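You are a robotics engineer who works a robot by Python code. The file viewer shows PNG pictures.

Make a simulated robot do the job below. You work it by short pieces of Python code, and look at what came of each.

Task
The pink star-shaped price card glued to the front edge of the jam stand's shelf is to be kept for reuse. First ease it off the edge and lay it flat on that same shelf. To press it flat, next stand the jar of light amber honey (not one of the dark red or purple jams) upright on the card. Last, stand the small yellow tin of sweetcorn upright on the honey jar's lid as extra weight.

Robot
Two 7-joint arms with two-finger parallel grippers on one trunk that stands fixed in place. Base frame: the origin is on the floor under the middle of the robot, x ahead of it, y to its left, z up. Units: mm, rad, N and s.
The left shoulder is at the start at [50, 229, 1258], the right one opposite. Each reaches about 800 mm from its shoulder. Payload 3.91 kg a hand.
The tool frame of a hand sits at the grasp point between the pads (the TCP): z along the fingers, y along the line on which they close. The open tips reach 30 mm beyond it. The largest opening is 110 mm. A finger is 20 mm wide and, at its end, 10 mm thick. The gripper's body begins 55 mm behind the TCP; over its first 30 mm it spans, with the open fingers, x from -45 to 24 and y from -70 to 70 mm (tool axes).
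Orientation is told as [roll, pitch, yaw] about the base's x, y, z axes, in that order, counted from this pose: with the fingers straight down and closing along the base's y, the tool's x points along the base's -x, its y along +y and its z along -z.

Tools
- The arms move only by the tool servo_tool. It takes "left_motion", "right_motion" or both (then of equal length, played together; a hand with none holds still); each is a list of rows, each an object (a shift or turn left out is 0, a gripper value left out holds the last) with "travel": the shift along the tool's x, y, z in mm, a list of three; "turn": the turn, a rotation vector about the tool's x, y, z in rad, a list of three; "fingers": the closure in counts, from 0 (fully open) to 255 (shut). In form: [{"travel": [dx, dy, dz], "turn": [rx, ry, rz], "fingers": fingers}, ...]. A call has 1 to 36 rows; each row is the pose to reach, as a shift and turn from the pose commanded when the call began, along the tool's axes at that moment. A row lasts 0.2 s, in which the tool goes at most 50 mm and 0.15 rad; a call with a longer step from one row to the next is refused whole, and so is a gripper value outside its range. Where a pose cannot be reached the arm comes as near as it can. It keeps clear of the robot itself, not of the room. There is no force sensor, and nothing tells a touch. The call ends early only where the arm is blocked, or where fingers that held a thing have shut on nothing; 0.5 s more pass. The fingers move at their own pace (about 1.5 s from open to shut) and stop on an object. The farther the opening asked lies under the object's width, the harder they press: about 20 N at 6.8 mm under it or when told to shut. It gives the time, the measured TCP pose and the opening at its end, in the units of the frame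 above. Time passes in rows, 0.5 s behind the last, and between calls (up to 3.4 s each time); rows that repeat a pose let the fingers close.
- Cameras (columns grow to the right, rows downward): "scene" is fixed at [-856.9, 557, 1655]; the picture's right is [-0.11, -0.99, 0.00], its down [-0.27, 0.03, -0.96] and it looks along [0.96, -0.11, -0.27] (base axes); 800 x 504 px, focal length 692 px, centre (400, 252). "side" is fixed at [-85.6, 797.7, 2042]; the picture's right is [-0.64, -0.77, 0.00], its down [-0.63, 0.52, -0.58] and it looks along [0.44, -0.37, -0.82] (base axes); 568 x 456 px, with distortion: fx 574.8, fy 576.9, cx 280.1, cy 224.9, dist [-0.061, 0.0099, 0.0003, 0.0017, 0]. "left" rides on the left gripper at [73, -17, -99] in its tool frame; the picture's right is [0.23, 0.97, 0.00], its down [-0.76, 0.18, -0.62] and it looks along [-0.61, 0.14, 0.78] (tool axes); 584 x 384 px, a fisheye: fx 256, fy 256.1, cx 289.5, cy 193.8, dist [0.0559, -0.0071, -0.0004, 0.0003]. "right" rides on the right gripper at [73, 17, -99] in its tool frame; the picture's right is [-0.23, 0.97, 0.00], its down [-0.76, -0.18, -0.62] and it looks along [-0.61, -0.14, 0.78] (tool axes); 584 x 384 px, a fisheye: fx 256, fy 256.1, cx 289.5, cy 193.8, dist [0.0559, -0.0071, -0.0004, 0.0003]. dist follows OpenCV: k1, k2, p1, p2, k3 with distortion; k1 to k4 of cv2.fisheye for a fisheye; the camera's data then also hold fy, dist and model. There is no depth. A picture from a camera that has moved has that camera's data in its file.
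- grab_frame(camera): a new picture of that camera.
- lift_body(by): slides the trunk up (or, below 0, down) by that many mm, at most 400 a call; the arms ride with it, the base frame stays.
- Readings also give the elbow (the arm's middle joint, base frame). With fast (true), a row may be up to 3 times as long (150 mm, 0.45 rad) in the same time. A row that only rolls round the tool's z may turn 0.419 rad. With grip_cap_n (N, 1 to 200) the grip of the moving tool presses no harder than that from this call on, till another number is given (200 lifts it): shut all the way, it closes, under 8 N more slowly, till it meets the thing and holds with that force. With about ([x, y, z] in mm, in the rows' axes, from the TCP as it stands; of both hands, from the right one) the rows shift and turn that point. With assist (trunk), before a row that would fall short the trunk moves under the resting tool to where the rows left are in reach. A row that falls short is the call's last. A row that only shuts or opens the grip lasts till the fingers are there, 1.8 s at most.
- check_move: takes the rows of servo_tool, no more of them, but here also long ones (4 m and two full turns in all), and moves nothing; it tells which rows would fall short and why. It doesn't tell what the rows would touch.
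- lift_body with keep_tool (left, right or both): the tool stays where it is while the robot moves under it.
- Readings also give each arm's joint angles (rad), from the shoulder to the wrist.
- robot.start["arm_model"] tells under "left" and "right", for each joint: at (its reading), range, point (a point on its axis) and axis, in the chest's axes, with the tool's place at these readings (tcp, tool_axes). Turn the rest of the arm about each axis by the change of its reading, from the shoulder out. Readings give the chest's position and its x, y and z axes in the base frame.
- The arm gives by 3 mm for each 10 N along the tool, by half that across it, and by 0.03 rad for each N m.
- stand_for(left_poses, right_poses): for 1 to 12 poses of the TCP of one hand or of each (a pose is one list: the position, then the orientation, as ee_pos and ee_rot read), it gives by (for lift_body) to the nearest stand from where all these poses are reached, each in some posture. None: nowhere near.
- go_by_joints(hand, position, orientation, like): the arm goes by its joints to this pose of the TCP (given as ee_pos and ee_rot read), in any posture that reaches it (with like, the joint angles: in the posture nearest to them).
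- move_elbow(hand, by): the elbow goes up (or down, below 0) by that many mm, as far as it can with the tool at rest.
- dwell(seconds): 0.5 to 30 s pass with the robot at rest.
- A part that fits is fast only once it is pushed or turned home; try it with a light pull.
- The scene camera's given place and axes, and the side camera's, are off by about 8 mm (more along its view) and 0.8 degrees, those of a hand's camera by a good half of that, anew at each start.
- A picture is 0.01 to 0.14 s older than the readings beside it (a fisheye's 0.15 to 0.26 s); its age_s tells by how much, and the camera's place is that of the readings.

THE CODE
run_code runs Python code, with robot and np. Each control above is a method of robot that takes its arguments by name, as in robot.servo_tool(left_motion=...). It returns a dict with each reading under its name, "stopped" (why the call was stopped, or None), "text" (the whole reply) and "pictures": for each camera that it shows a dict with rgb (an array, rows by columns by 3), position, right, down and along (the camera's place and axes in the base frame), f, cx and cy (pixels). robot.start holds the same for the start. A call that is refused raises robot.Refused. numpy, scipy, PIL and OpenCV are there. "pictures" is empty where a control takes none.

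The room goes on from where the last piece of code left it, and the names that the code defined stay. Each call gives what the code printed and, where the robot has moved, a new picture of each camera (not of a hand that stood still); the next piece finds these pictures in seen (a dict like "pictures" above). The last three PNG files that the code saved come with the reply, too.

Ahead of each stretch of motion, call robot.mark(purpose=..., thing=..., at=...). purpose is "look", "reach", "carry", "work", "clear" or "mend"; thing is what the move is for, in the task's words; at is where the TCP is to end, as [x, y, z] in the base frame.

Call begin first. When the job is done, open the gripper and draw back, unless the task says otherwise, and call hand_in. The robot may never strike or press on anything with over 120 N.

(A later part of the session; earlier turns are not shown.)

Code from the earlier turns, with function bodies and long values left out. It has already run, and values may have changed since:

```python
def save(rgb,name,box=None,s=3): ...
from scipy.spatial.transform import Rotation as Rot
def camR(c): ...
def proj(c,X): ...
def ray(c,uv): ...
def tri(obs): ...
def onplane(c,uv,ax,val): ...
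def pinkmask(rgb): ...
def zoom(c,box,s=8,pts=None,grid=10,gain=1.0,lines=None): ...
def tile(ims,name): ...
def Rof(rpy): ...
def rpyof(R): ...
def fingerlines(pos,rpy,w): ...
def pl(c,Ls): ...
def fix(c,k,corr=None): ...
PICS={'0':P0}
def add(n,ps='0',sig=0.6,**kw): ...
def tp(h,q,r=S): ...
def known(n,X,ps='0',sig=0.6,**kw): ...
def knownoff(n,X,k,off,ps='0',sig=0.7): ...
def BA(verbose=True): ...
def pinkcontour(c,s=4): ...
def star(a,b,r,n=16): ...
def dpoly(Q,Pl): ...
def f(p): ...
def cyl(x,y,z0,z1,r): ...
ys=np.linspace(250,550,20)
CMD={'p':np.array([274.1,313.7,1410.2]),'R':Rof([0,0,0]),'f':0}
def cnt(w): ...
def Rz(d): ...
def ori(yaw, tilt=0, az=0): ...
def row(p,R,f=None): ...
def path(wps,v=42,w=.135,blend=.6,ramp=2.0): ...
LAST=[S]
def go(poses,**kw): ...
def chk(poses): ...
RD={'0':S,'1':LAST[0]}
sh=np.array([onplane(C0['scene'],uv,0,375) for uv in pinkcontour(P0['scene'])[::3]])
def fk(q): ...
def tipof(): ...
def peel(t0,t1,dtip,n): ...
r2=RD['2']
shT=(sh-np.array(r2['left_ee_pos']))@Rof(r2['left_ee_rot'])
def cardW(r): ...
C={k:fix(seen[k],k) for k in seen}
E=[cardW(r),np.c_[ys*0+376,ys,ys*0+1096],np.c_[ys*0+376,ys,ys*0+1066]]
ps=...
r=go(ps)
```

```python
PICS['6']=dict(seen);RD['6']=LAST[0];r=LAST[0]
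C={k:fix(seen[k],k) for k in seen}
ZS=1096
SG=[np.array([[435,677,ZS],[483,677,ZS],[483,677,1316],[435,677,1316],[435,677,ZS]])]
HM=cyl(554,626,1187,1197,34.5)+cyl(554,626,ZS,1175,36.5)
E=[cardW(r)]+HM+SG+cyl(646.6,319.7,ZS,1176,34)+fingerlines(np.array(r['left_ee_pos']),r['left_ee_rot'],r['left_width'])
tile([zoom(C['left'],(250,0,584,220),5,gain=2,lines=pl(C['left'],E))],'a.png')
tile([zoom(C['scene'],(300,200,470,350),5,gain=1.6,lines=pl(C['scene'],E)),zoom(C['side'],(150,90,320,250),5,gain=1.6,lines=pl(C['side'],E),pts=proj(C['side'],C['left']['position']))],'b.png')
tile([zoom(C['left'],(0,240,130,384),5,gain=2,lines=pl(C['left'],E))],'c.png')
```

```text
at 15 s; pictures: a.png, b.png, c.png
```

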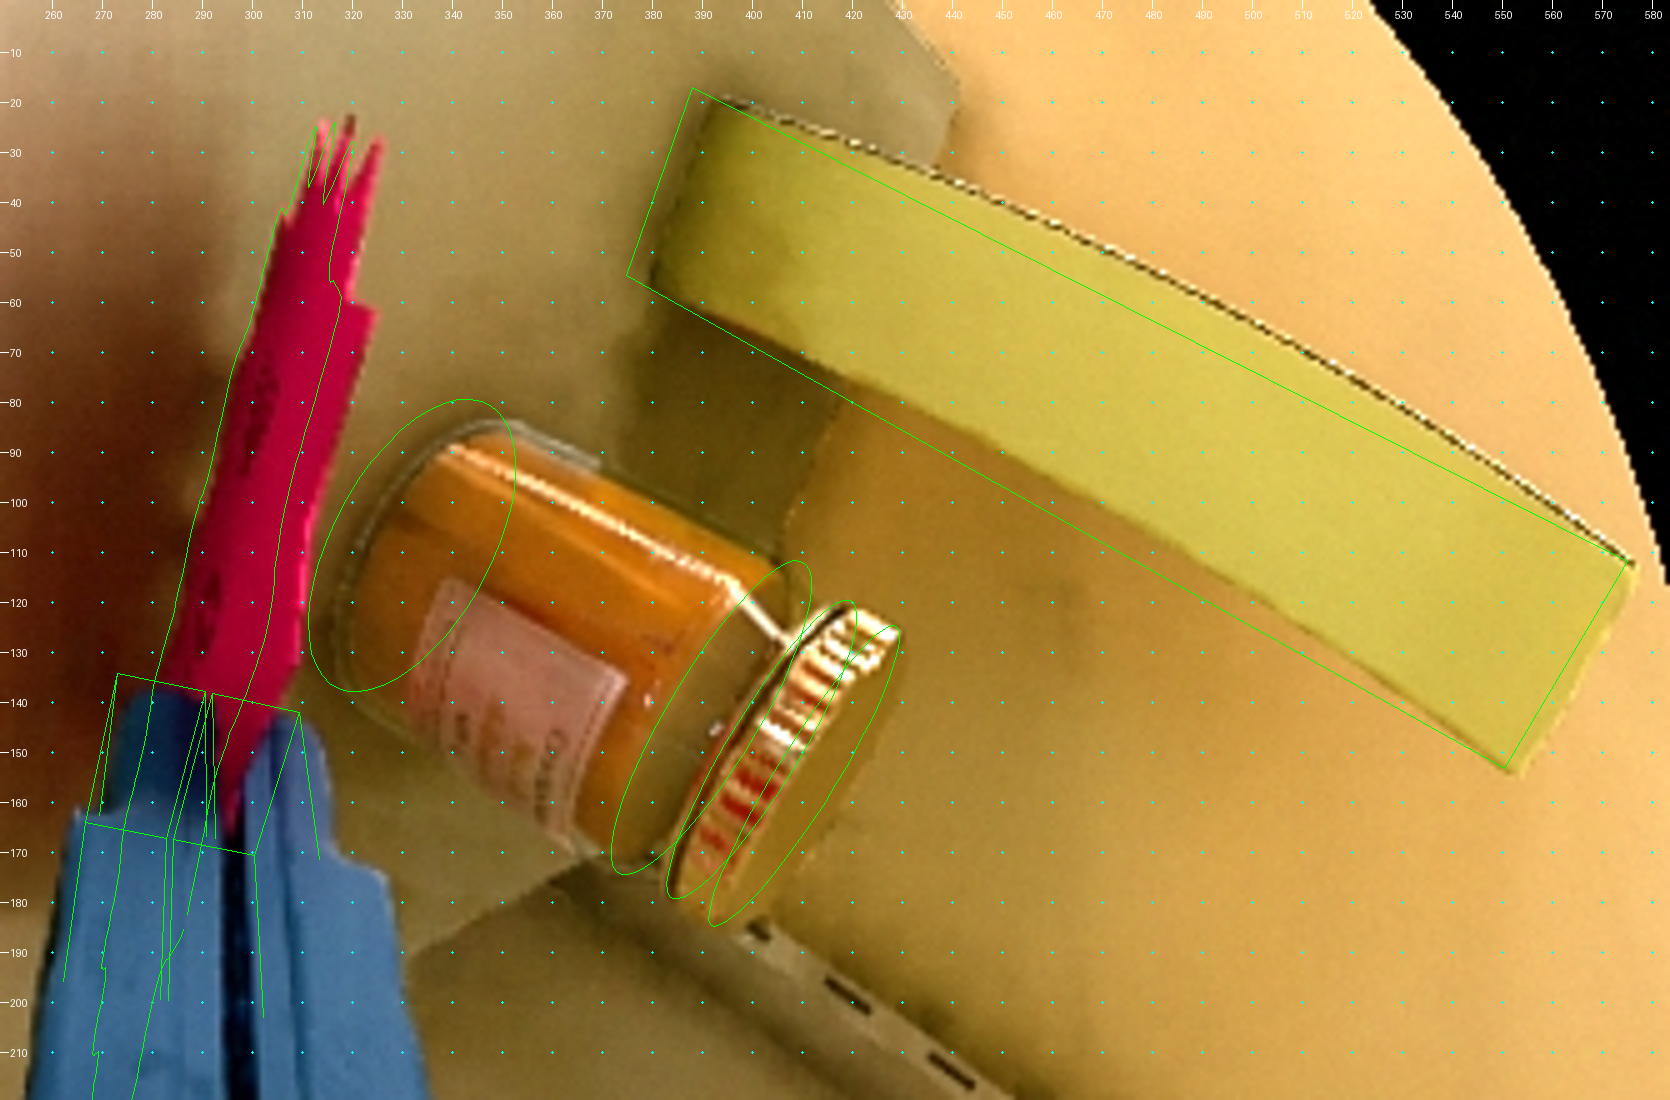

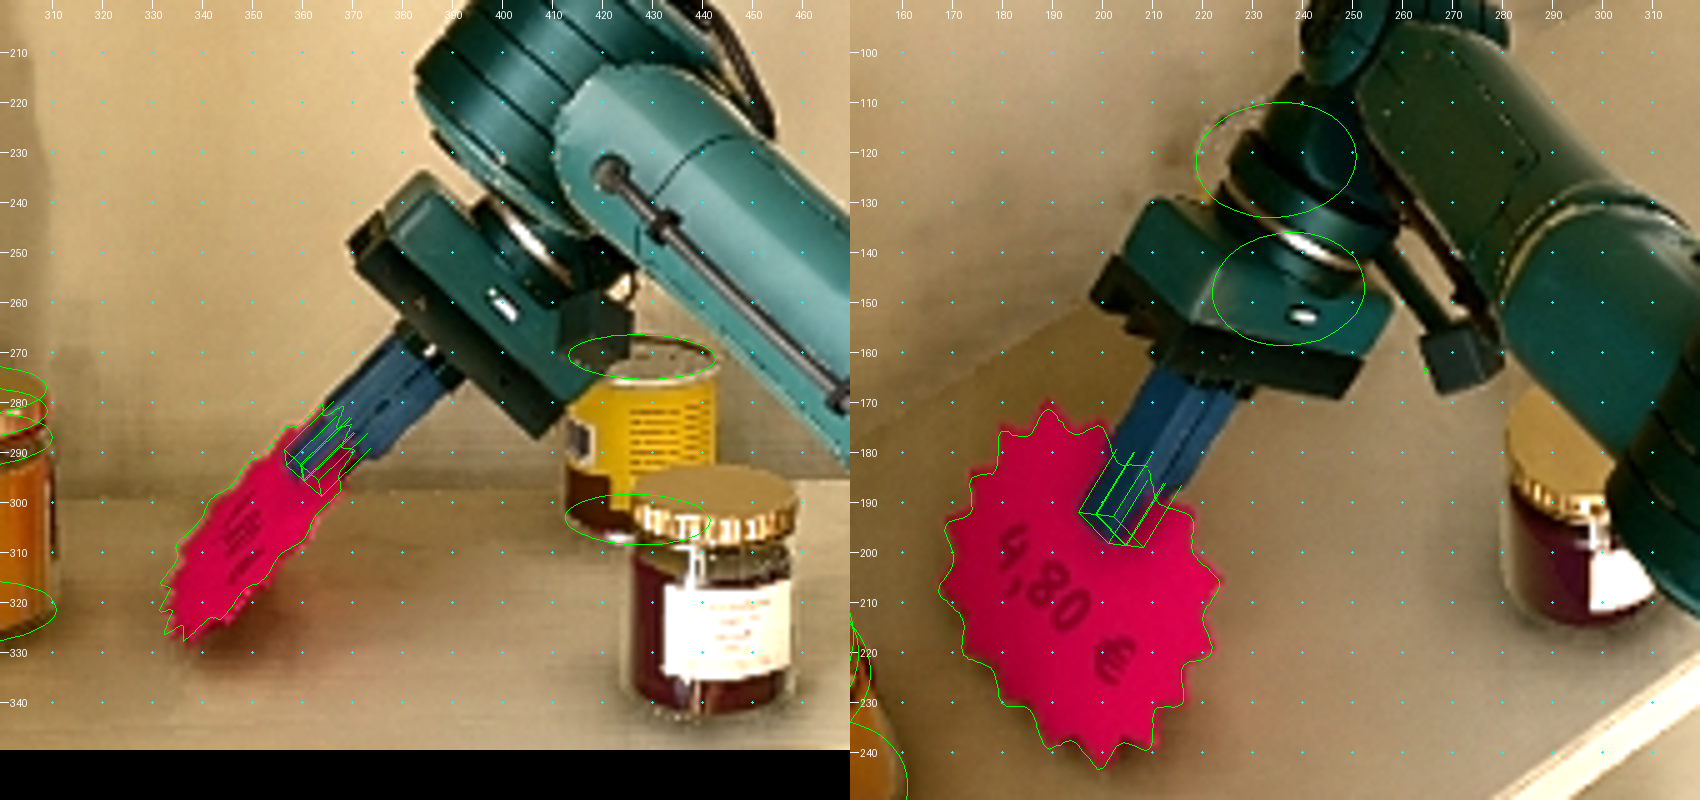

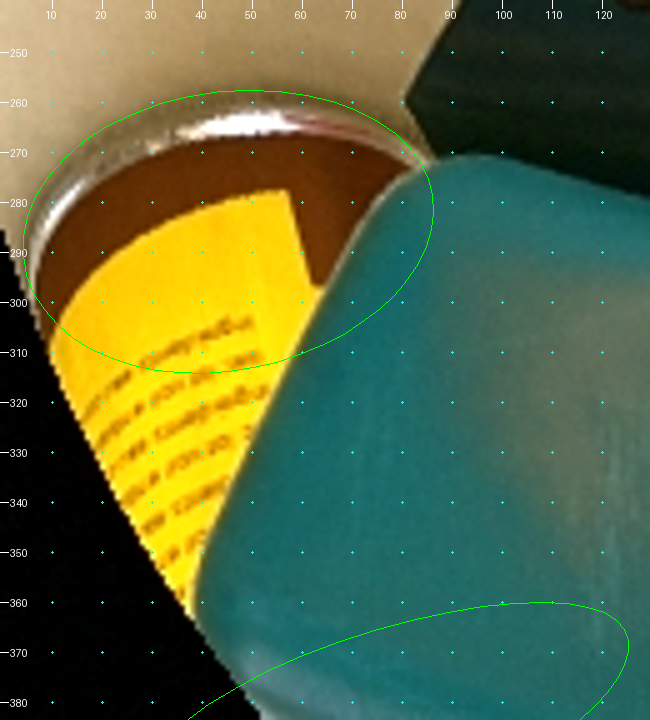

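```python
R=ori(0,45,90)
ws=[10,24,39,54,69,84,98,110,110,110,110,110,110]
zs=[1181,1180,1178,1176,1174,1172,1170.5,1169.5,1169,1169,1169,1169,1170]
yy=[462,462,462,462,461.5,460.5,459,456,452,447,441,435,431]
ps=[(np.array([540,y,z]),R,cnt(w)) for y,z,w in zip(yy,zs,ws)]
k=chk(ps)
if 'every row is in reach' in k['text']:
    robot.mark(purpose='clear',thing='pink star-shaped price card',at=[540,431,1170])
    r=go(ps)
```

```text
every row is in reach
time_s: 18.5
left_ee_pos: [539.7, 430.2, 1170.4]
left_ee_rot: [0.789, -0.002, 0.001]
left_width: 109.8
left_joint angles: [-0.941, 2.543, 0.63, 1.375, -1.63, 1.583, -2.601]
left_elbow: [271.5, 396.1, 1398.1]
right_ee_pos: [286.9, 30.0, 1388.9]
right_ee_rot: [0.001, 0.0, -0.002]
right_width: 110.1
right_joint angles: [2.295, 0.126, -1.304, 1.487, -0.838, 1.908, -1.546]
right_elbow: [281.7, -249.5, 1467.3]
left joints allow a turn about the tool's z of: [0.349, -5.585]
trunk travel left (down, up): [-478.0, 25.0]
chest position: [0.7, -0.7, 1257.4]
chest axes: [[1.0, 0.0, 0.0], [0.0, 1.0, 0.0001], [0.0, -0.0001, 1.0]]
rows 13 err [-0.3 -0.8  0.4] [ 0.004 -0.002  0.001]
at 19 s; pictures: scene, left, side
```

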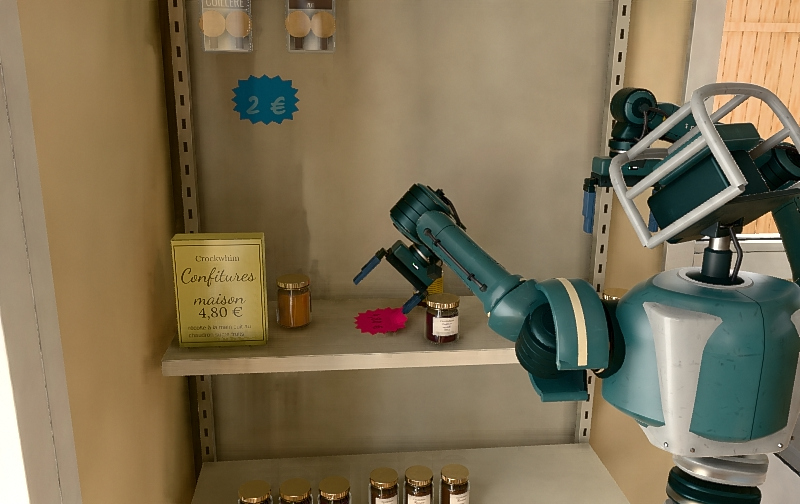

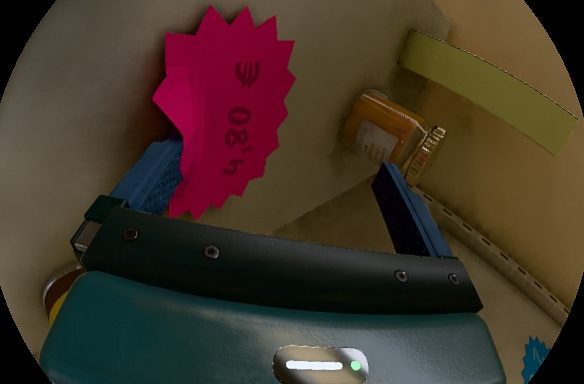

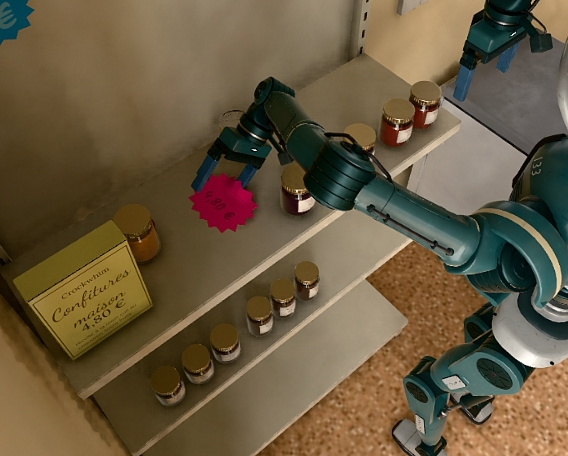

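```python
PICS['7']=dict(seen);RD['7']=LAST[0];r=LAST[0]
# average mount of the left camera
ms=[];qs=[]
for k_,rr in RD.items():
    c=PICS[k_]['left'];Rt=Rof(rr['left_ee_rot']);ms.append(Rt.T@(c['position']-rr['left_ee_pos']));qs.append(camR(c)@Rt)
print(np.array(ms));MP=np.mean(ms,0);MR=Rot.from_matrix(qs).mean().as_matrix();print(MP,MR)
def handcam(c,rr):
    d=dict(c);Rt=Rof(rr['left_ee_rot']);d['position']=Rt@MP+rr['left_ee_pos'];d['right'],d['down'],d['along']=MR@Rt.T;return d
C={k:fix(seen[k] if k!='left' else handcam(seen[k],r),k) for k in seen}
FL=fingerlines(np.array(r['left_ee_pos']),r['left_ee_rot'],r['left_width'])
tile([zoom(C['left'],(100,0,320,235),5,gain=2,lines=pl(C['left'],FL))],'a.png')
tile([zoom(C['scene'],(345,280,435,345),10,gain=1.6,lines=pl(C['scene'],FL)),zoom(C['side'],(180,155,270,240),10,gain=1.6,lines=pl(C['side'],FL))],'b.png')
```

```text
[[  73.717  -18.326  -98.626]
 [  73.698  -17.593  -97.306]
 [  73.004  -17.29   -98.252]
 [  73.806  -17.129 -100.341]
 [  74.617  -18.091  -98.822]
 [  71.749  -18.151  -99.303]
 [  73.129  -16.199  -99.606]
 [  73.066  -16.319  -98.682]]
[ 73.348 -17.387 -98.867] [[ 0.228  0.974 -0.   ]
 [-0.762  0.178 -0.623]
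 [-0.607  0.142  0.782]]
at 19 s; pictures: a.png, b.png
```

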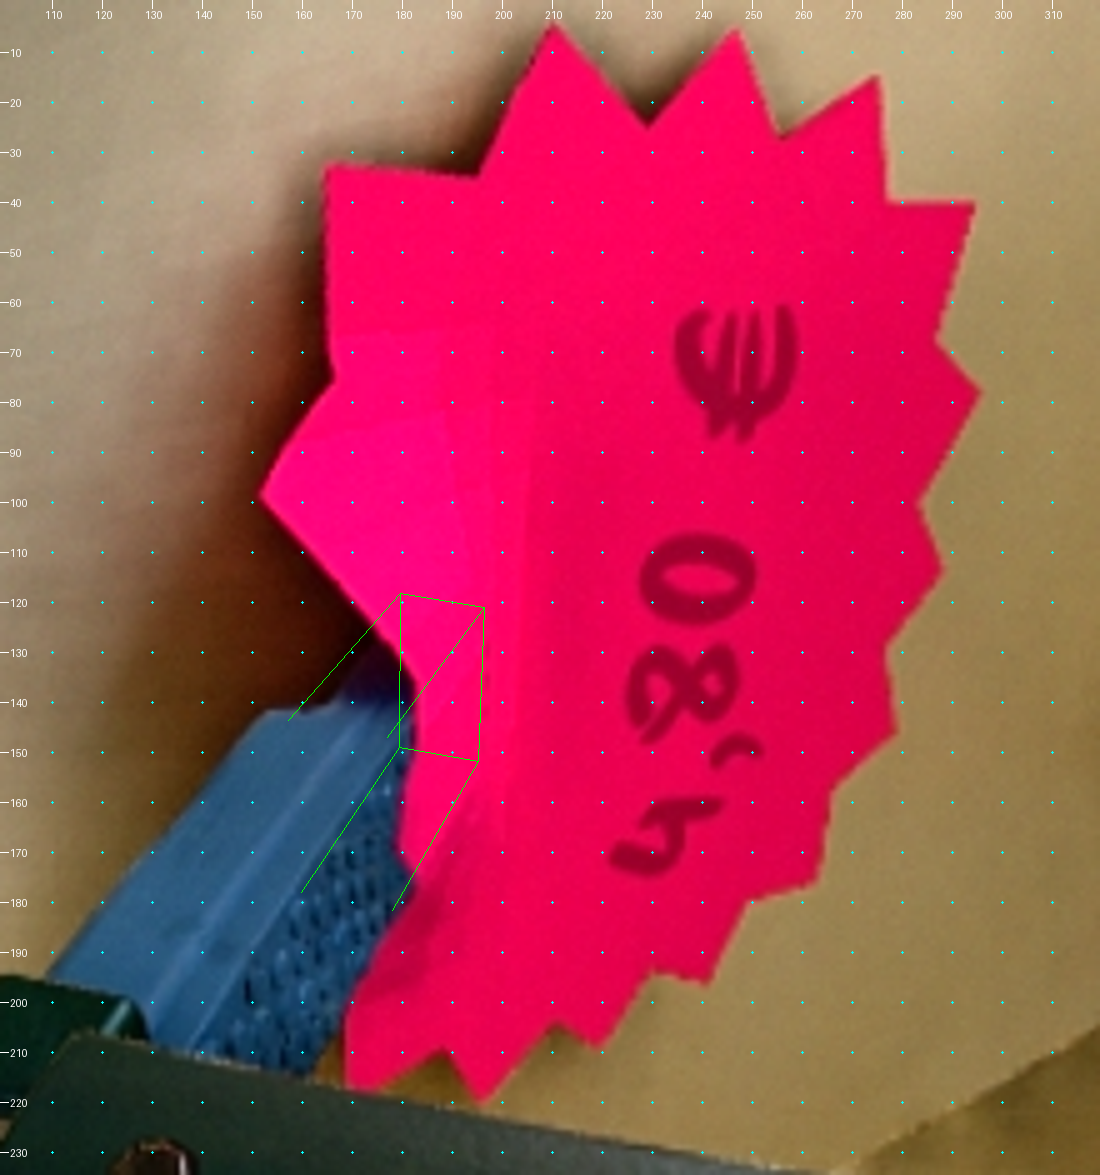

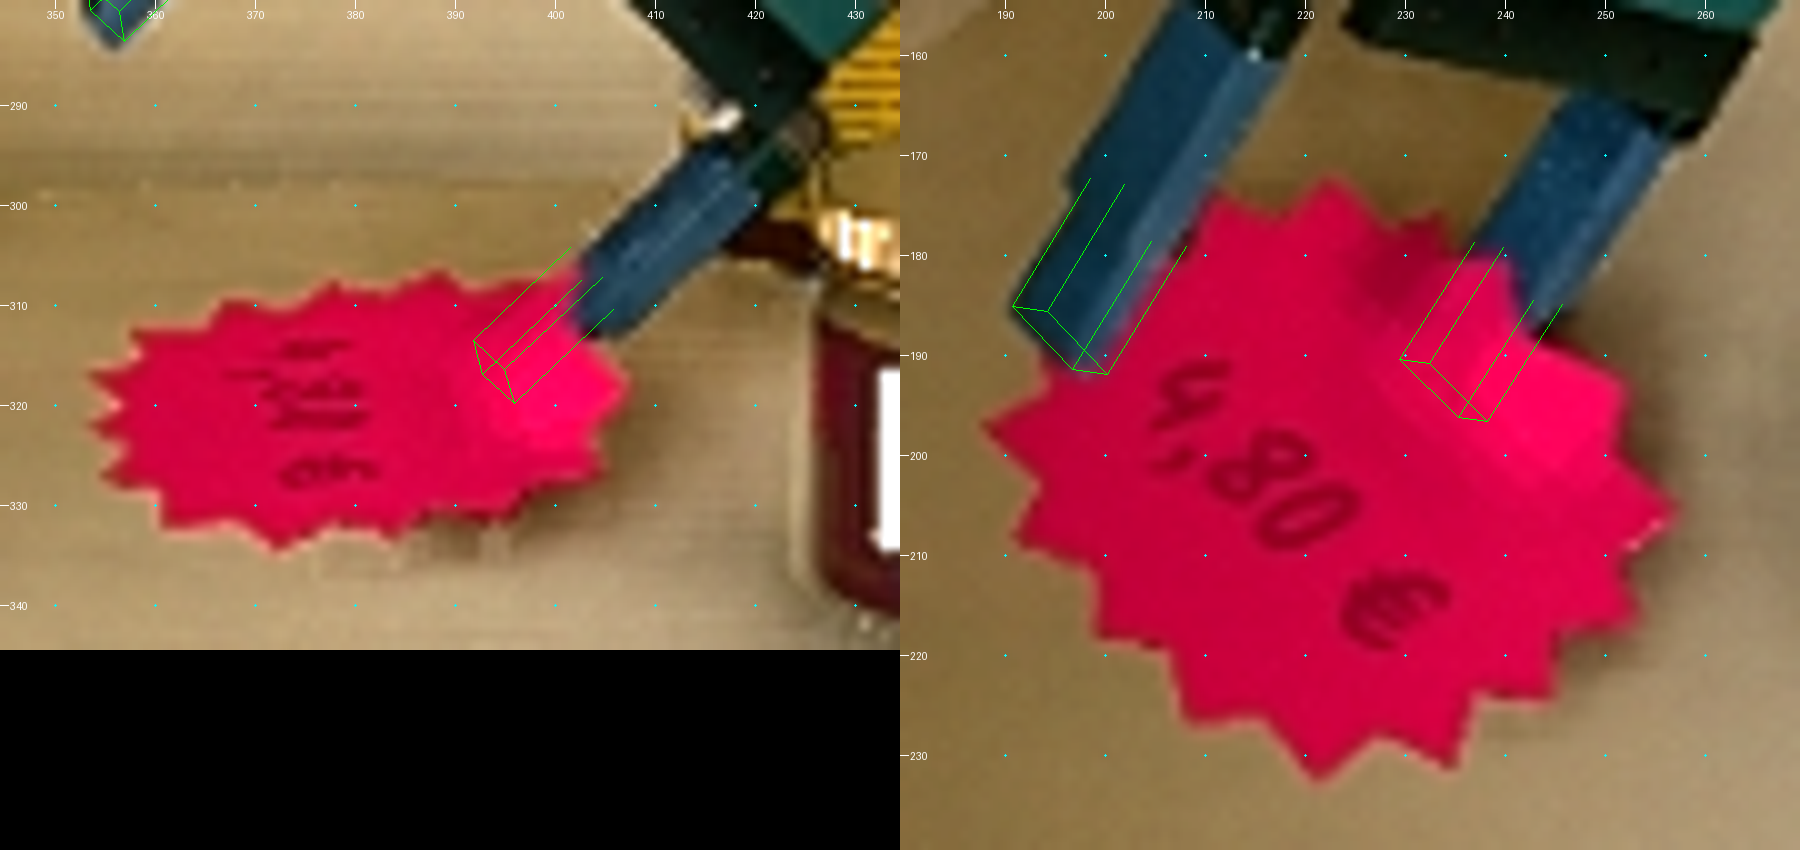

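```python
L={0:(179,169),1:(152,98.5),2:(164.5,32),3:(210.5,3.5),4:(247,5),5:(275.3,14),6:(294.5,40),7:(296,78),8:(288.3,113.5),9:(279,146),10:(263.3,176),11:(241.3,196.3),12:(219.5,209),13:(196,220)}
Sd={0:(240,180.5),1:(252.3,192.5),2:(257.5,205.7),3:(253.7,217),4:(245,224.7),5:(235,231.5),6:(221.3,233),7:(208,227),8:(198.7,218),9:(190.7,208.7),10:(187.5,197),13:(210.5,173),14:(222.7,172),15:(233,176)}
Sc={0:(402,305.5),1:(407.5,317.5),2:(405,327),3:(395.5,331.5),4:(384,333.7),5:(372.5,334.5),6:(360,332.3),7:(354,327.3),8:(353,322),9:(353,317),10:(357.5,312.3),11:(367,309),12:(378,307.5),13:(388.5,306.5)}
Rt=Rof(r['left_ee_rot'])
for i in range(16):
    o=[(C[k],np.array(d[i])) for k,d in(('left',L),('side',Sd),('scene',Sc)) if i in d]
    if len(o)>1:
        Xp,e=tri(o);print(i,Xp.round(1),'tool',(Rt.T@(Xp-r['left_ee_pos'])).round(1),e)
print(tp('left',[0,-55,30],r),tp('left',[0,-65,30],r))
g=robot.grab_frame(camera='left')['pictures']['left']
a=g['rgb'].astype(float)[...,0];a=np.clip((a-95)*4,0,255)
tile([zoom(a[...,None].repeat(3,2),(120,0,320,235),5)],'a.png')
```

```text
0 [ 540.9  391.2 1132.7] tool [ -1.1 -54.2  -1.2] [array([-1.1, -0.5]), array([-0.3,  0.3]), array([ 0.2, -0.4])]
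1 [ 510.1  383.8 1116.9] tool [ 29.8 -70.5   4.7] [array([-3.1, -0.4]), array([-0.2,  0.4]), array([-0.3, -0.5])]
2 [ 482.5  392.4 1106.8] tool [ 57.4 -71.6  17.9] [array([-3.1,  0. ]), array([-0. ,  0.5]), array([-0.3, -0.6])]
3 [ 467.5  414.7 1104. ] tool [ 72.4 -57.9  35.7] [array([-4.3, -1.5]), array([-0.2,  0.4]), array([-0.6, -0.8])]
4 [ 465.5  438.7 1101.1] tool [ 74.3 -43.1  54.8] [array([-3.8, -1.6]), array([-0.2,  0.4]), array([-0.5, -0.9])]
5 [ 467.3  462.7 1098.9] tool [ 72.5 -27.7  73.4] [array([-3. , -1.9]), array([-0.1,  0.1]), array([-0.6, -0.7])]
6 [ 482.2  486.5 1098.4] tool [ 57.6 -11.3  90.6] [array([-1.8, -1.4]), array([-0.4,  0.4]), array([ 0. , -0.7])]
7 [ 510.7  498.  1098.6] tool [29.1 -3.2 98.7] [array([-1.8, -1.1]), array([-0.2,  0.4]), array([-0.1, -0.8])]
8 [ 540.8  499.1 1098.8] tool [-1.  -2.3 99.4] [array([-1.9, -1. ]), array([0. , 0.3]), array([-0.3, -0.8])]
9 [ 571.2  497.8 1098.4] tool [-31.5  -3.5  98.7] [array([-1.9, -1.2]), array([0. , 0.1]), array([-0.4, -0.8])]
10 [ 599.9  486.1 1098.6] tool [-60.1 -11.7  90.3] [array([-1.9, -0.9]), array([-0. ,  0.4]), array([-0.3, -1. ])]
11 [ 613.9  463.7 1099.5] tool [-74.1 -26.9  73.8] [array([-1.2, -0.9]), array([-0.3, -0.5])]
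12 [ 614.8  438.7 1102.3] tool [-75.  -42.5  54.1] [array([-1.6, -1.1]), array([-0.4, -0.6])]
13 [ 615.5  414.6 1104.5] tool [-75.6 -57.9  35.4] [array([-2.5,  1.1]), array([0. , 1.1]), array([-0.4, -0.9])]
[ 539.838  412.739 1110.233] [ 539.859  405.694 1103.136]
at 19 s; pictures: a.png
```

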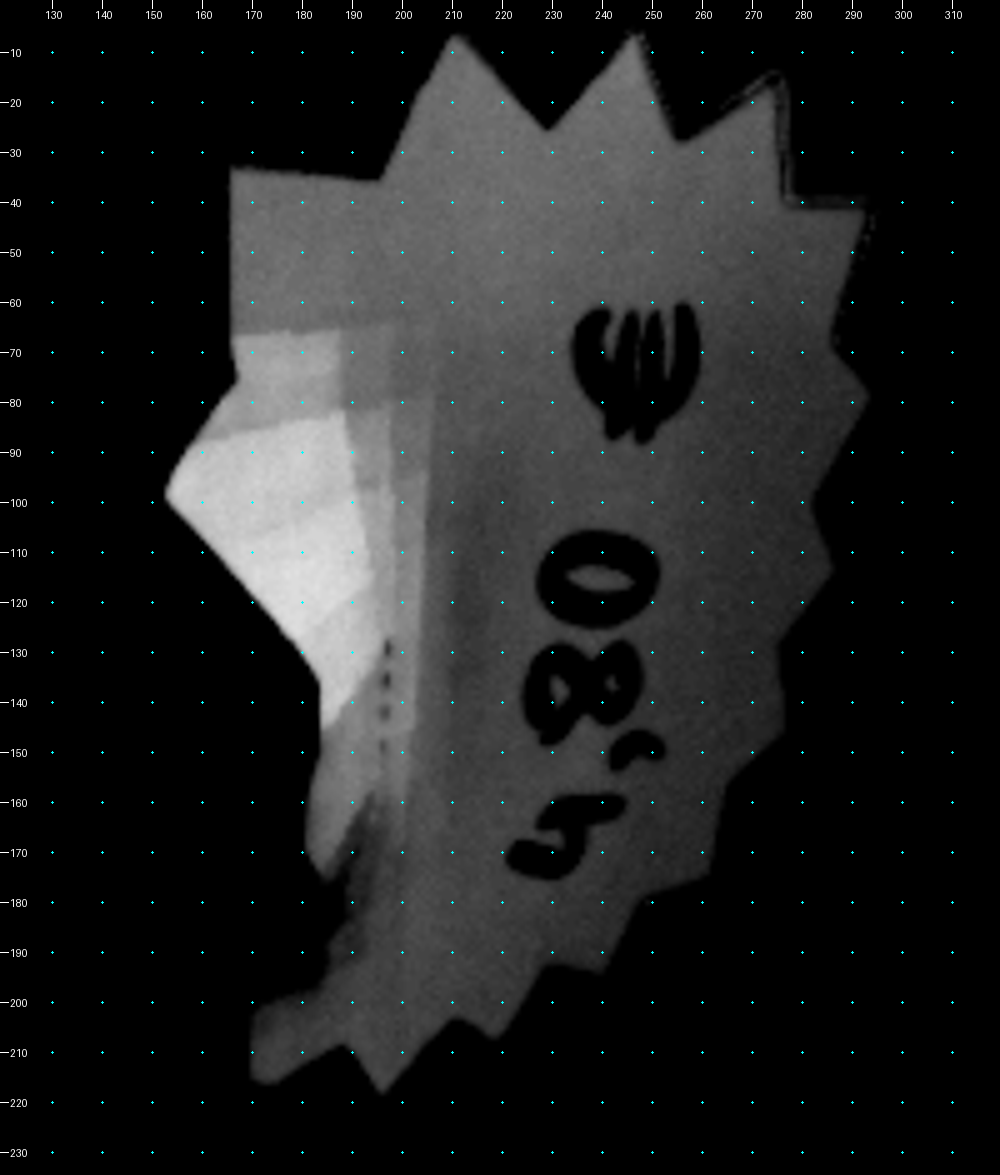

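```python
ZS=1097.5
q=np.array([0,-55,30.]);t0=CMD['p']+CMD['R']@q;print(t0)
seq=[(43,4,1109.5),(39,12,1109),(35,20,1108),(32,25,1106.5),(32,25,1104.5),(32,24,1103),(32,22,1102),(32,18,1102),(32,13,1102)]
ps=[]
for tl,dy,z in seq:
    R=ori(0,tl,90);ps.append((np.array([t0[0],t0[1]+dy,z])-R@q,R,0))
k=chk(ps)
if 'every row is in reach' in k['text']:
    robot.mark(purpose='mend',thing='pink star-shaped price card',at=[float(v) for v in ps[-1][0]])
    r=go(ps);print(tp('left',q,r))
```

```text
[ 540.     413.322 1109.896]
every row is in reach
time_s: 20.7
left_ee_pos: [539.8, 461.0, 1160.5]
left_ee_rot: [0.568, -0.003, 0.0]
left_width: 107.5
left_joint angles: [-0.956, 2.409, 0.698, 1.299, -1.555, 1.508, -2.759]
left_elbow: [254.2, 427.6, 1383.3]
right_ee_pos: [286.4, 31.2, 1388.6]
right_ee_rot: [-0.001, 0.0, -0.002]
right_width: 110.1
right_joint angles: [2.292, 0.127, -1.306, 1.494, -0.838, 1.904, -1.543]
right_elbow: [277.7, -248.2, 1468.5]
left joints allow a turn about the tool's z of: [0.175, -5.76]
trunk travel left (down, up): [-478.0, 25.0]
chest position: [0.4, -0.3, 1258.7]
chest axes: [[1.0, 0.0, 0.0006], [0.0, 1.0, -0.0002], [-0.0006, 0.0002, 1.0]]
rows 9 err [-0.2    3.933  3.913] [ 0.009 -0.003  0.   ]
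[ 539.965  430.775 1105.624]
at 21 s; pictures: scene, left, side
```

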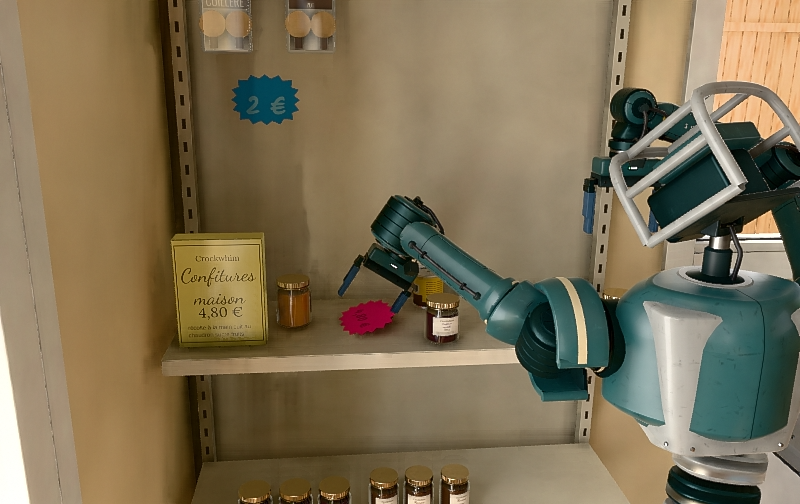

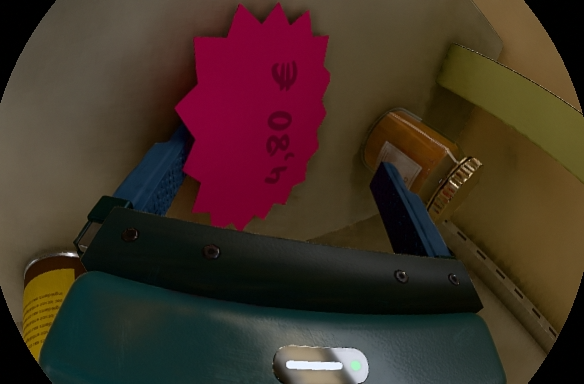

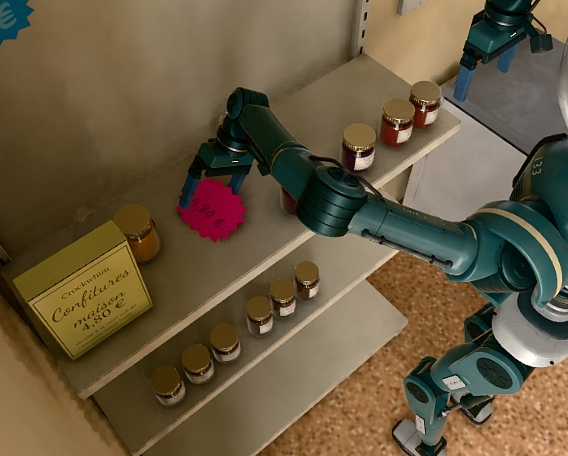

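```python
PICS['8']=dict(seen);RD['8']=LAST[0]
seq=[(32,427,1106.5),(32,424,1108.5),(31.5,419,1108.5),(31,413,1108.5),(30.5,407,1108.5),(30,402,1108.5),(30,398,1109.5)]
ps=[]
for tl,y,z in seq:
    R=ori(0,tl,90);ps.append((np.array([540,y,z])-R@q,R,0))
k=chk(ps)
if 'every row is in reach' in k['text']:
    robot.mark(purpose='clear',thing='pink star-shaped price card',at=[float(v) for v in ps[-1][0]])
    r=go(ps);print(tp('left',q,r))
```

```text
every row is in reach
time_s: 22.4
left_ee_pos: [539.6, 429.0, 1163.7]
left_ee_rot: [0.528, 0.002, -0.003]
left_width: 110.1
left_joint angles: [-0.949, 2.442, 0.721, 1.323, -1.497, 1.527, -2.724]
left_elbow: [259.1, 420.6, 1388.5]
right_ee_pos: [287.0, 31.5, 1388.2]
right_ee_rot: [0.001, 0.0, -0.002]
right_width: 110.1
right_joint angles: [2.293, 0.126, -1.304, 1.492, -0.838, 1.904, -1.545]
right_elbow: [277.7, -248.2, 1468.5]
left joints allow a turn about the tool's z of: [0.175, -5.76]
trunk travel left (down, up): [-478.0, 25.0]
chest position: [-0.4, 0.7, 1259.6]
chest axes: [[1.0, 0.0, 0.0], [0.0, 1.0, 0.0002], [0.0, -0.0002, 1.0]]
rows 7 err [-0.4   -1.631  0.719] [ 0.004  0.002 -0.003]
[ 539.396  396.605 1110.076]
at 22 s; pictures: scene, left, side
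```

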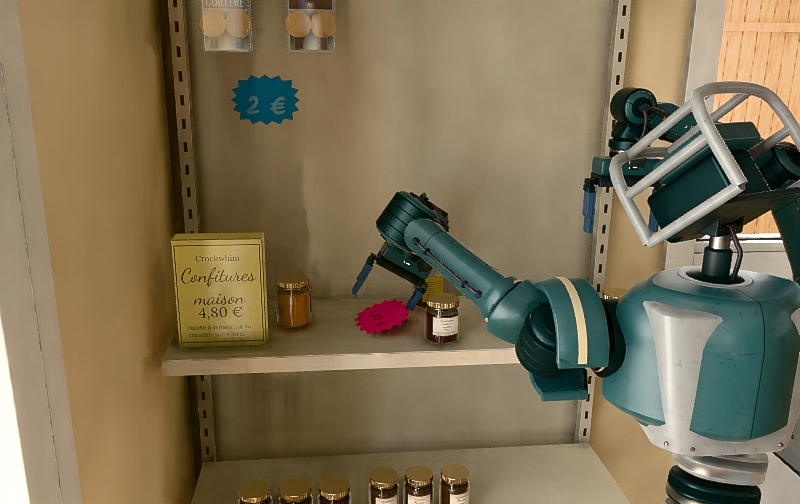

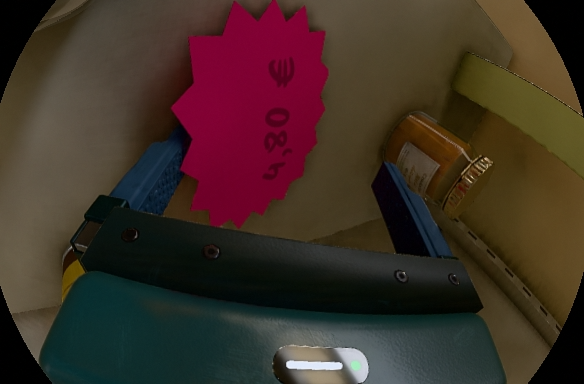

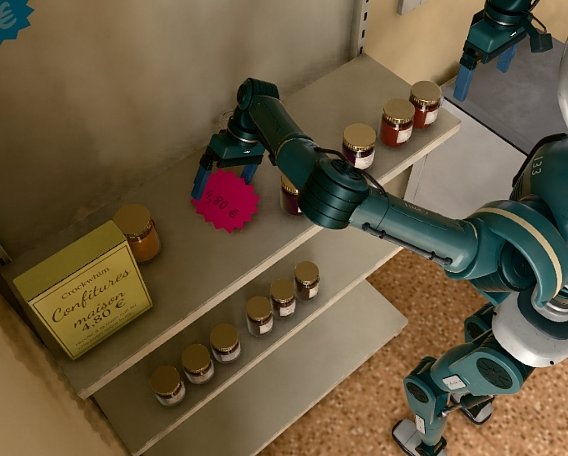

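```python
PICS['9']=dict(seen);RD['9']=LAST[0];r=LAST[0]
def cams(p):return {k:fix(PICS[p][k] if k!='left' else handcam(PICS[p][k],RD[p]),k) for k in PICS[p]}
def fl(p):r=RD[p];return fingerlines(np.array(r['left_ee_pos']),r['left_ee_rot'],r['left_width'])
C=cams('9')
tile([zoom(cams(p)['left'],(150,0,340,240),4,gain=2,lines=pl(cams(p)['left'],fl(p))) for p in '89'],'a.png')
tile([zoom(C['scene'],(345,275,435,345),10,gain=1.6,lines=pl(C['scene'],fl('9'))),zoom(C['side'],(180,155,270,240),10,gain=1.6,lines=pl(C['side'],fl('9')))],'b.png')
tile([zoom(cams(p)['left'],(135,125,215,215),8,gain=3) for p in '789'],'c.png')
```

```text
at 22 s; pictures: a.png, b.png, c.png
```

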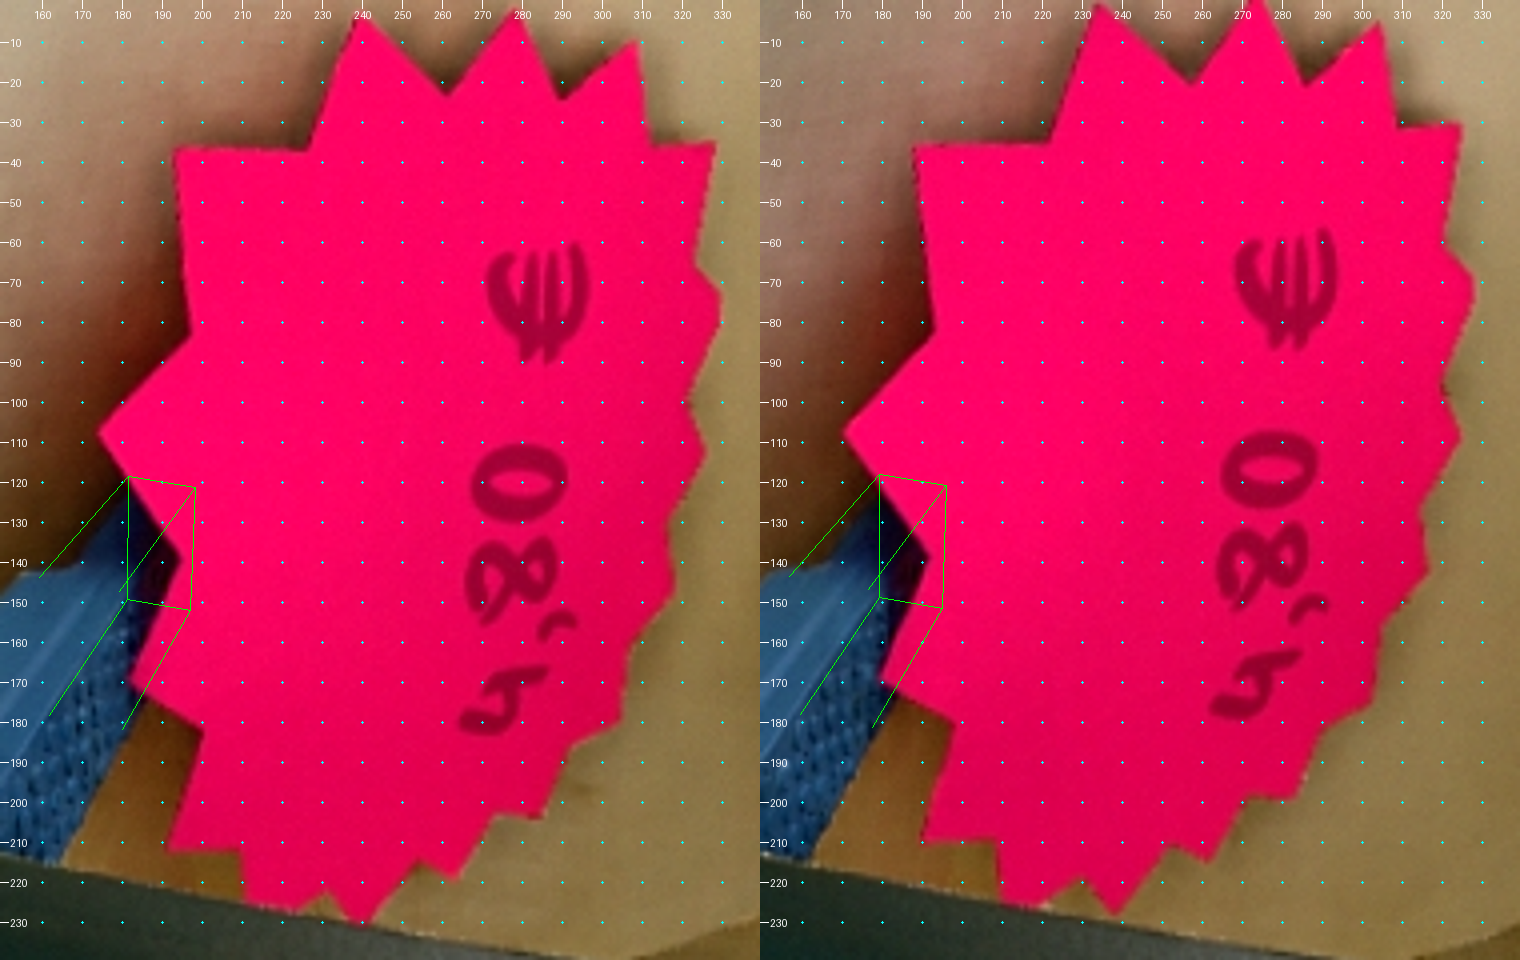

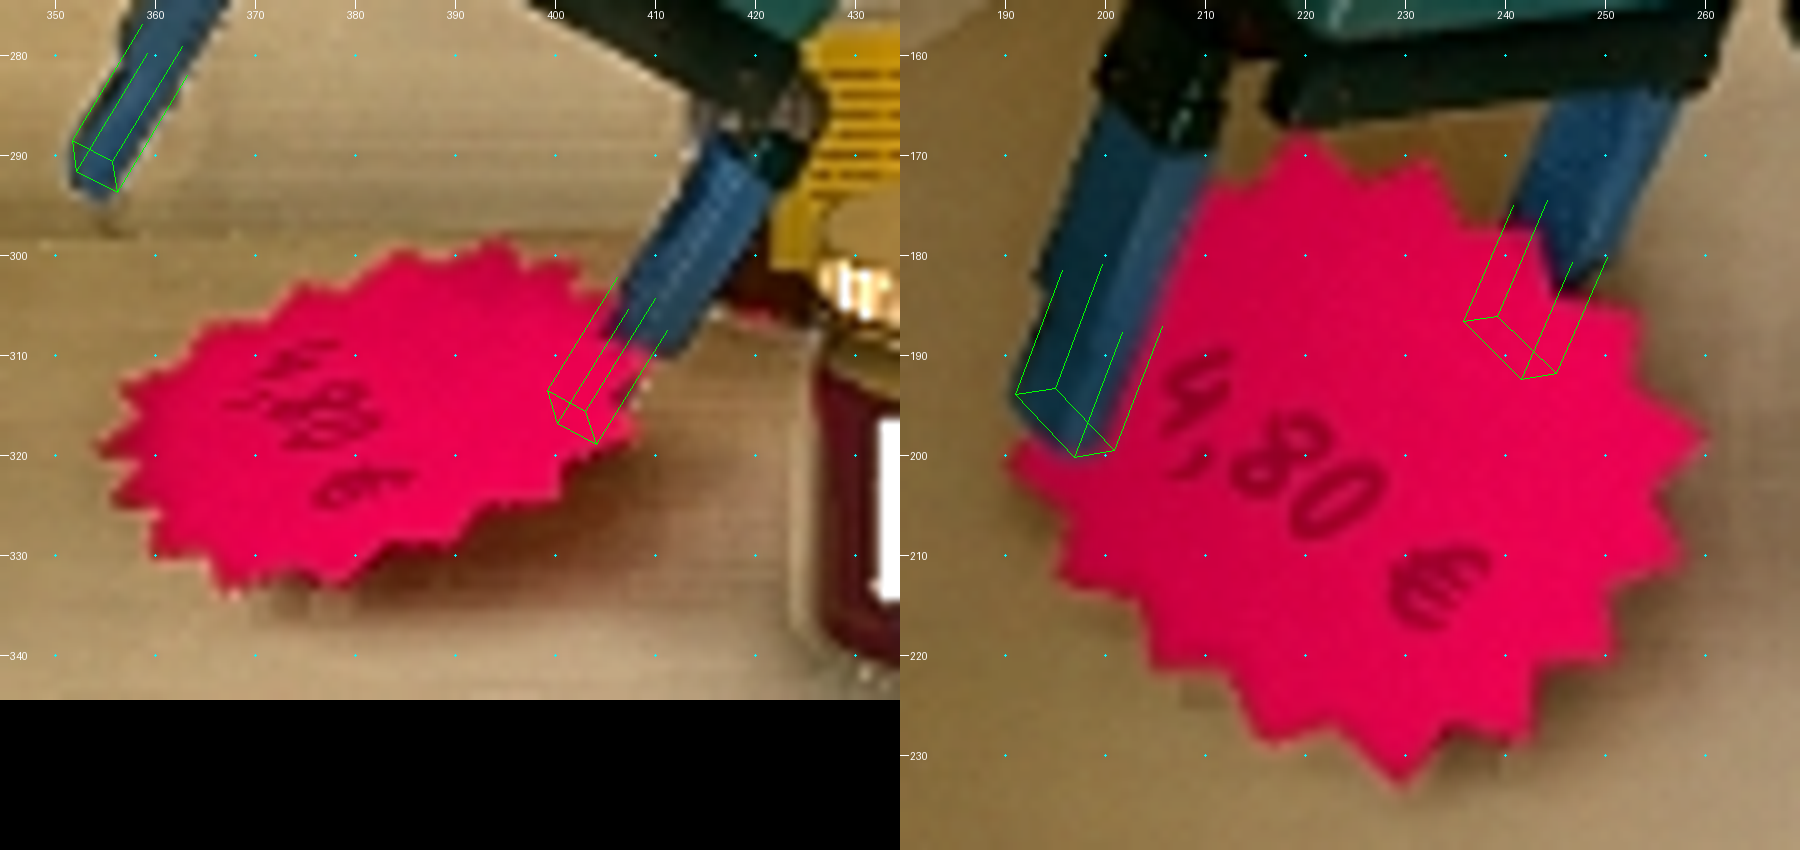

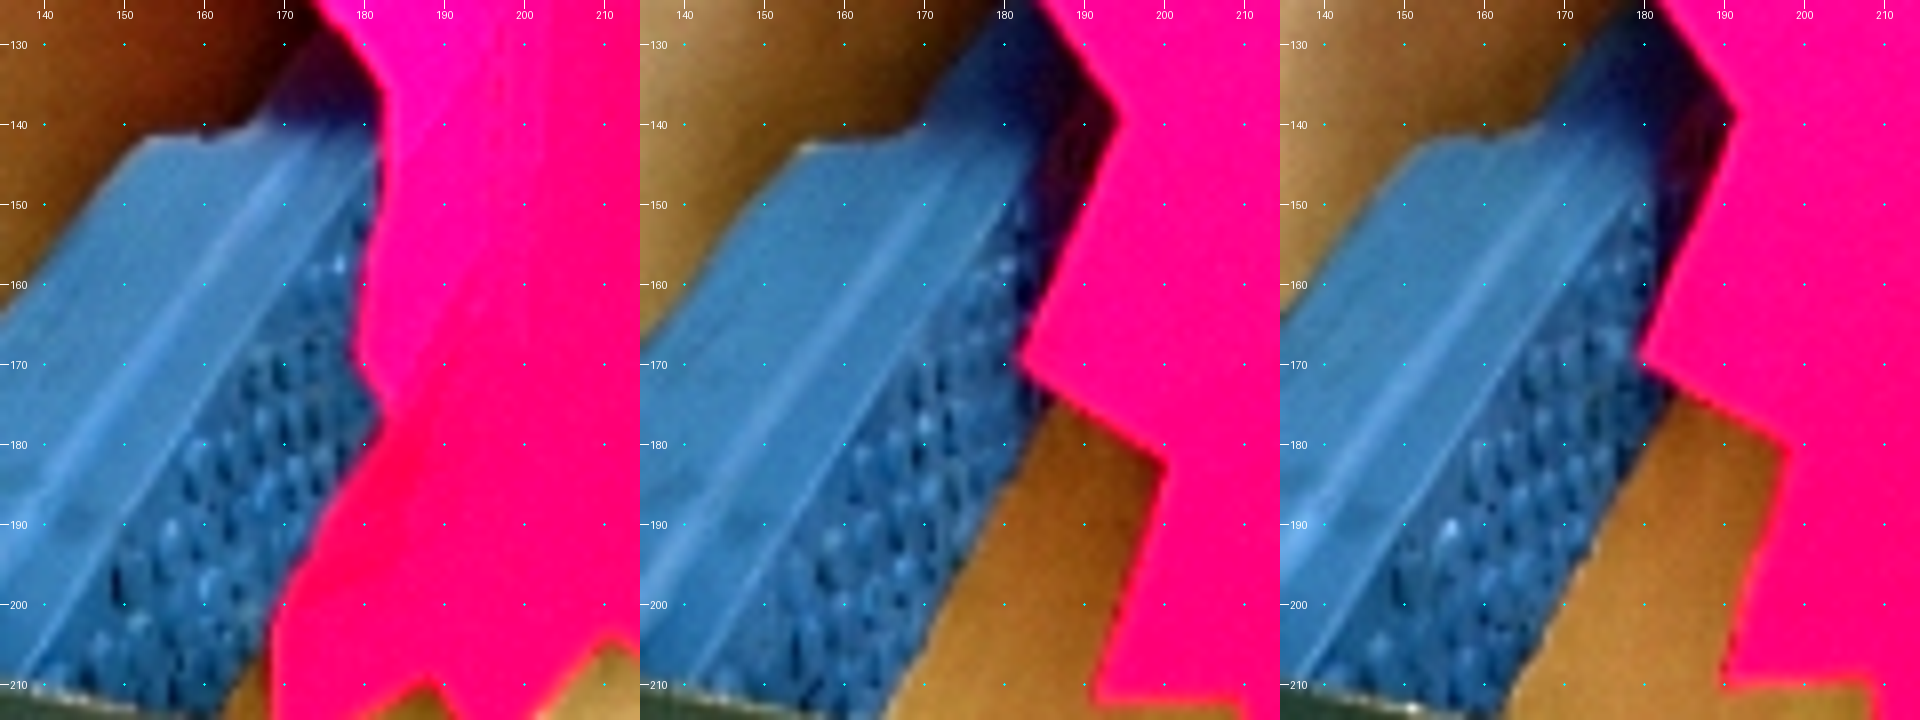

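```python
ps=[]
# phase 1: lead the point of the lower pad where the card hangs
print(CMD['p']+CMD['R']@[0,-55,0])
seq=[(27.5,386,1136,108),(21.5,393,1138,101),(14.5,401,1140.5,94),(7.5,409,1142.5,87),(1.5,416,1143,81),(-2,419,1141,78),(-3,420,1138,78),(-3,420,1135,78),(-3,420,1133.2,78)]
for tl,y,z,w in seq:
    R=ori(0,tl,90);ps.append((np.array([540,y,z])-R@[0,-w/2,0],R,cnt(w)))
up=ps[-1][0]+R@[0,39,30]
for w in(78,84,92,101,110):ps.append((up-R@[0,w/2,30],R,cnt(w)))
for p,R,f_ in ps:
    w=110-f_/255*110;print(p.round(1),(p+R@[0,-w/2-10,30]).round(1),(p+R@[0,-w/2,30]).round(1),(p+R@[0,w/2+10,30]).round(1))
k=chk(ps)
if 'every row is in reach' in k['text']:
    robot.mark(purpose='mend',thing='pink star-shaped price card',at=[float(v) for v in ps[-1][0]])
    r=go(ps);print(tp('left',[0,65,30],r))
```

```text
[ 540.     383.    1135.481]
[ 540.   433.9 1160.9] [ 540.   391.1 1104.8] [ 540.   399.9 1109.4] [ 540.   504.5 1163.8]
[ 540.   440.  1156.5] [ 540.   394.7 1106.4] [ 540.   404.  1110.1] [ 540.   507.2 1150.8]
[ 540.   446.5 1152.3] [ 540.   398.8 1108.9] [ 540.   408.5 1111.5] [ 540.   509.2 1137.5]
[ 540.   452.1 1148.2] [ 540.   402.9 1111.4] [ 540.   412.8 1112.7] [ 540.   509.2 1125.4]
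[ 540.   456.5 1144.1] [ 540.   406.7 1112.7] [ 540.   416.7 1113. ] [ 540.   507.8 1115.4]
[ 540.   458.  1139.6] [ 540.   407.9 1111.4] [ 540.   417.9 1111. ] [ 540.   505.9 1107.9]
[ 540.   458.9 1136. ] [ 540.   408.4 1108.6] [ 540.   418.4 1108. ] [ 540.   506.3 1103.4]
[ 540.   458.9 1133. ] [ 540.   408.4 1105.6] [ 540.   418.4 1105. ] [ 540.   506.3 1100.4]
[ 540.   458.9 1131.2] [ 540.   408.4 1103.8] [ 540.   418.4 1103.2] [ 540.   506.3 1098.6]
[ 540.   458.9 1131.2] [ 540.   408.4 1103.8] [ 540.   418.4 1103.2] [ 540.   506.3 1098.6]
[ 540.   456.  1131.3] [ 540.   402.4 1104.1] [ 540.   412.4 1103.6] [ 540.   506.4 1098.6]
[ 540.   452.  1131.5] [ 540.   394.5 1104.5] [ 540.   404.5 1104. ] [ 540.   506.3 1098.6]
[ 540.   447.5 1131.8] [ 540.   385.5 1105. ] [ 540.   395.5 1104.4] [ 540.   506.3 1098.6]
[ 540.  443. 1132.] [ 540.   376.5 1105.4] [ 540.   386.5 1104.9] [ 540.   506.3 1098.6]
left hand would fall short: row 6, 7, 8, 9, 10, 11, 12, 13, 14 (row 6: joint 1, 7 at its end (1 is at the shoulder); short by 6.0 mm and 0.07 rad; another posture of the arm reaches the last pose; with assist the robot looks for a place from which the rows are in reach)
at 22 s; pictures: scene, side
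```

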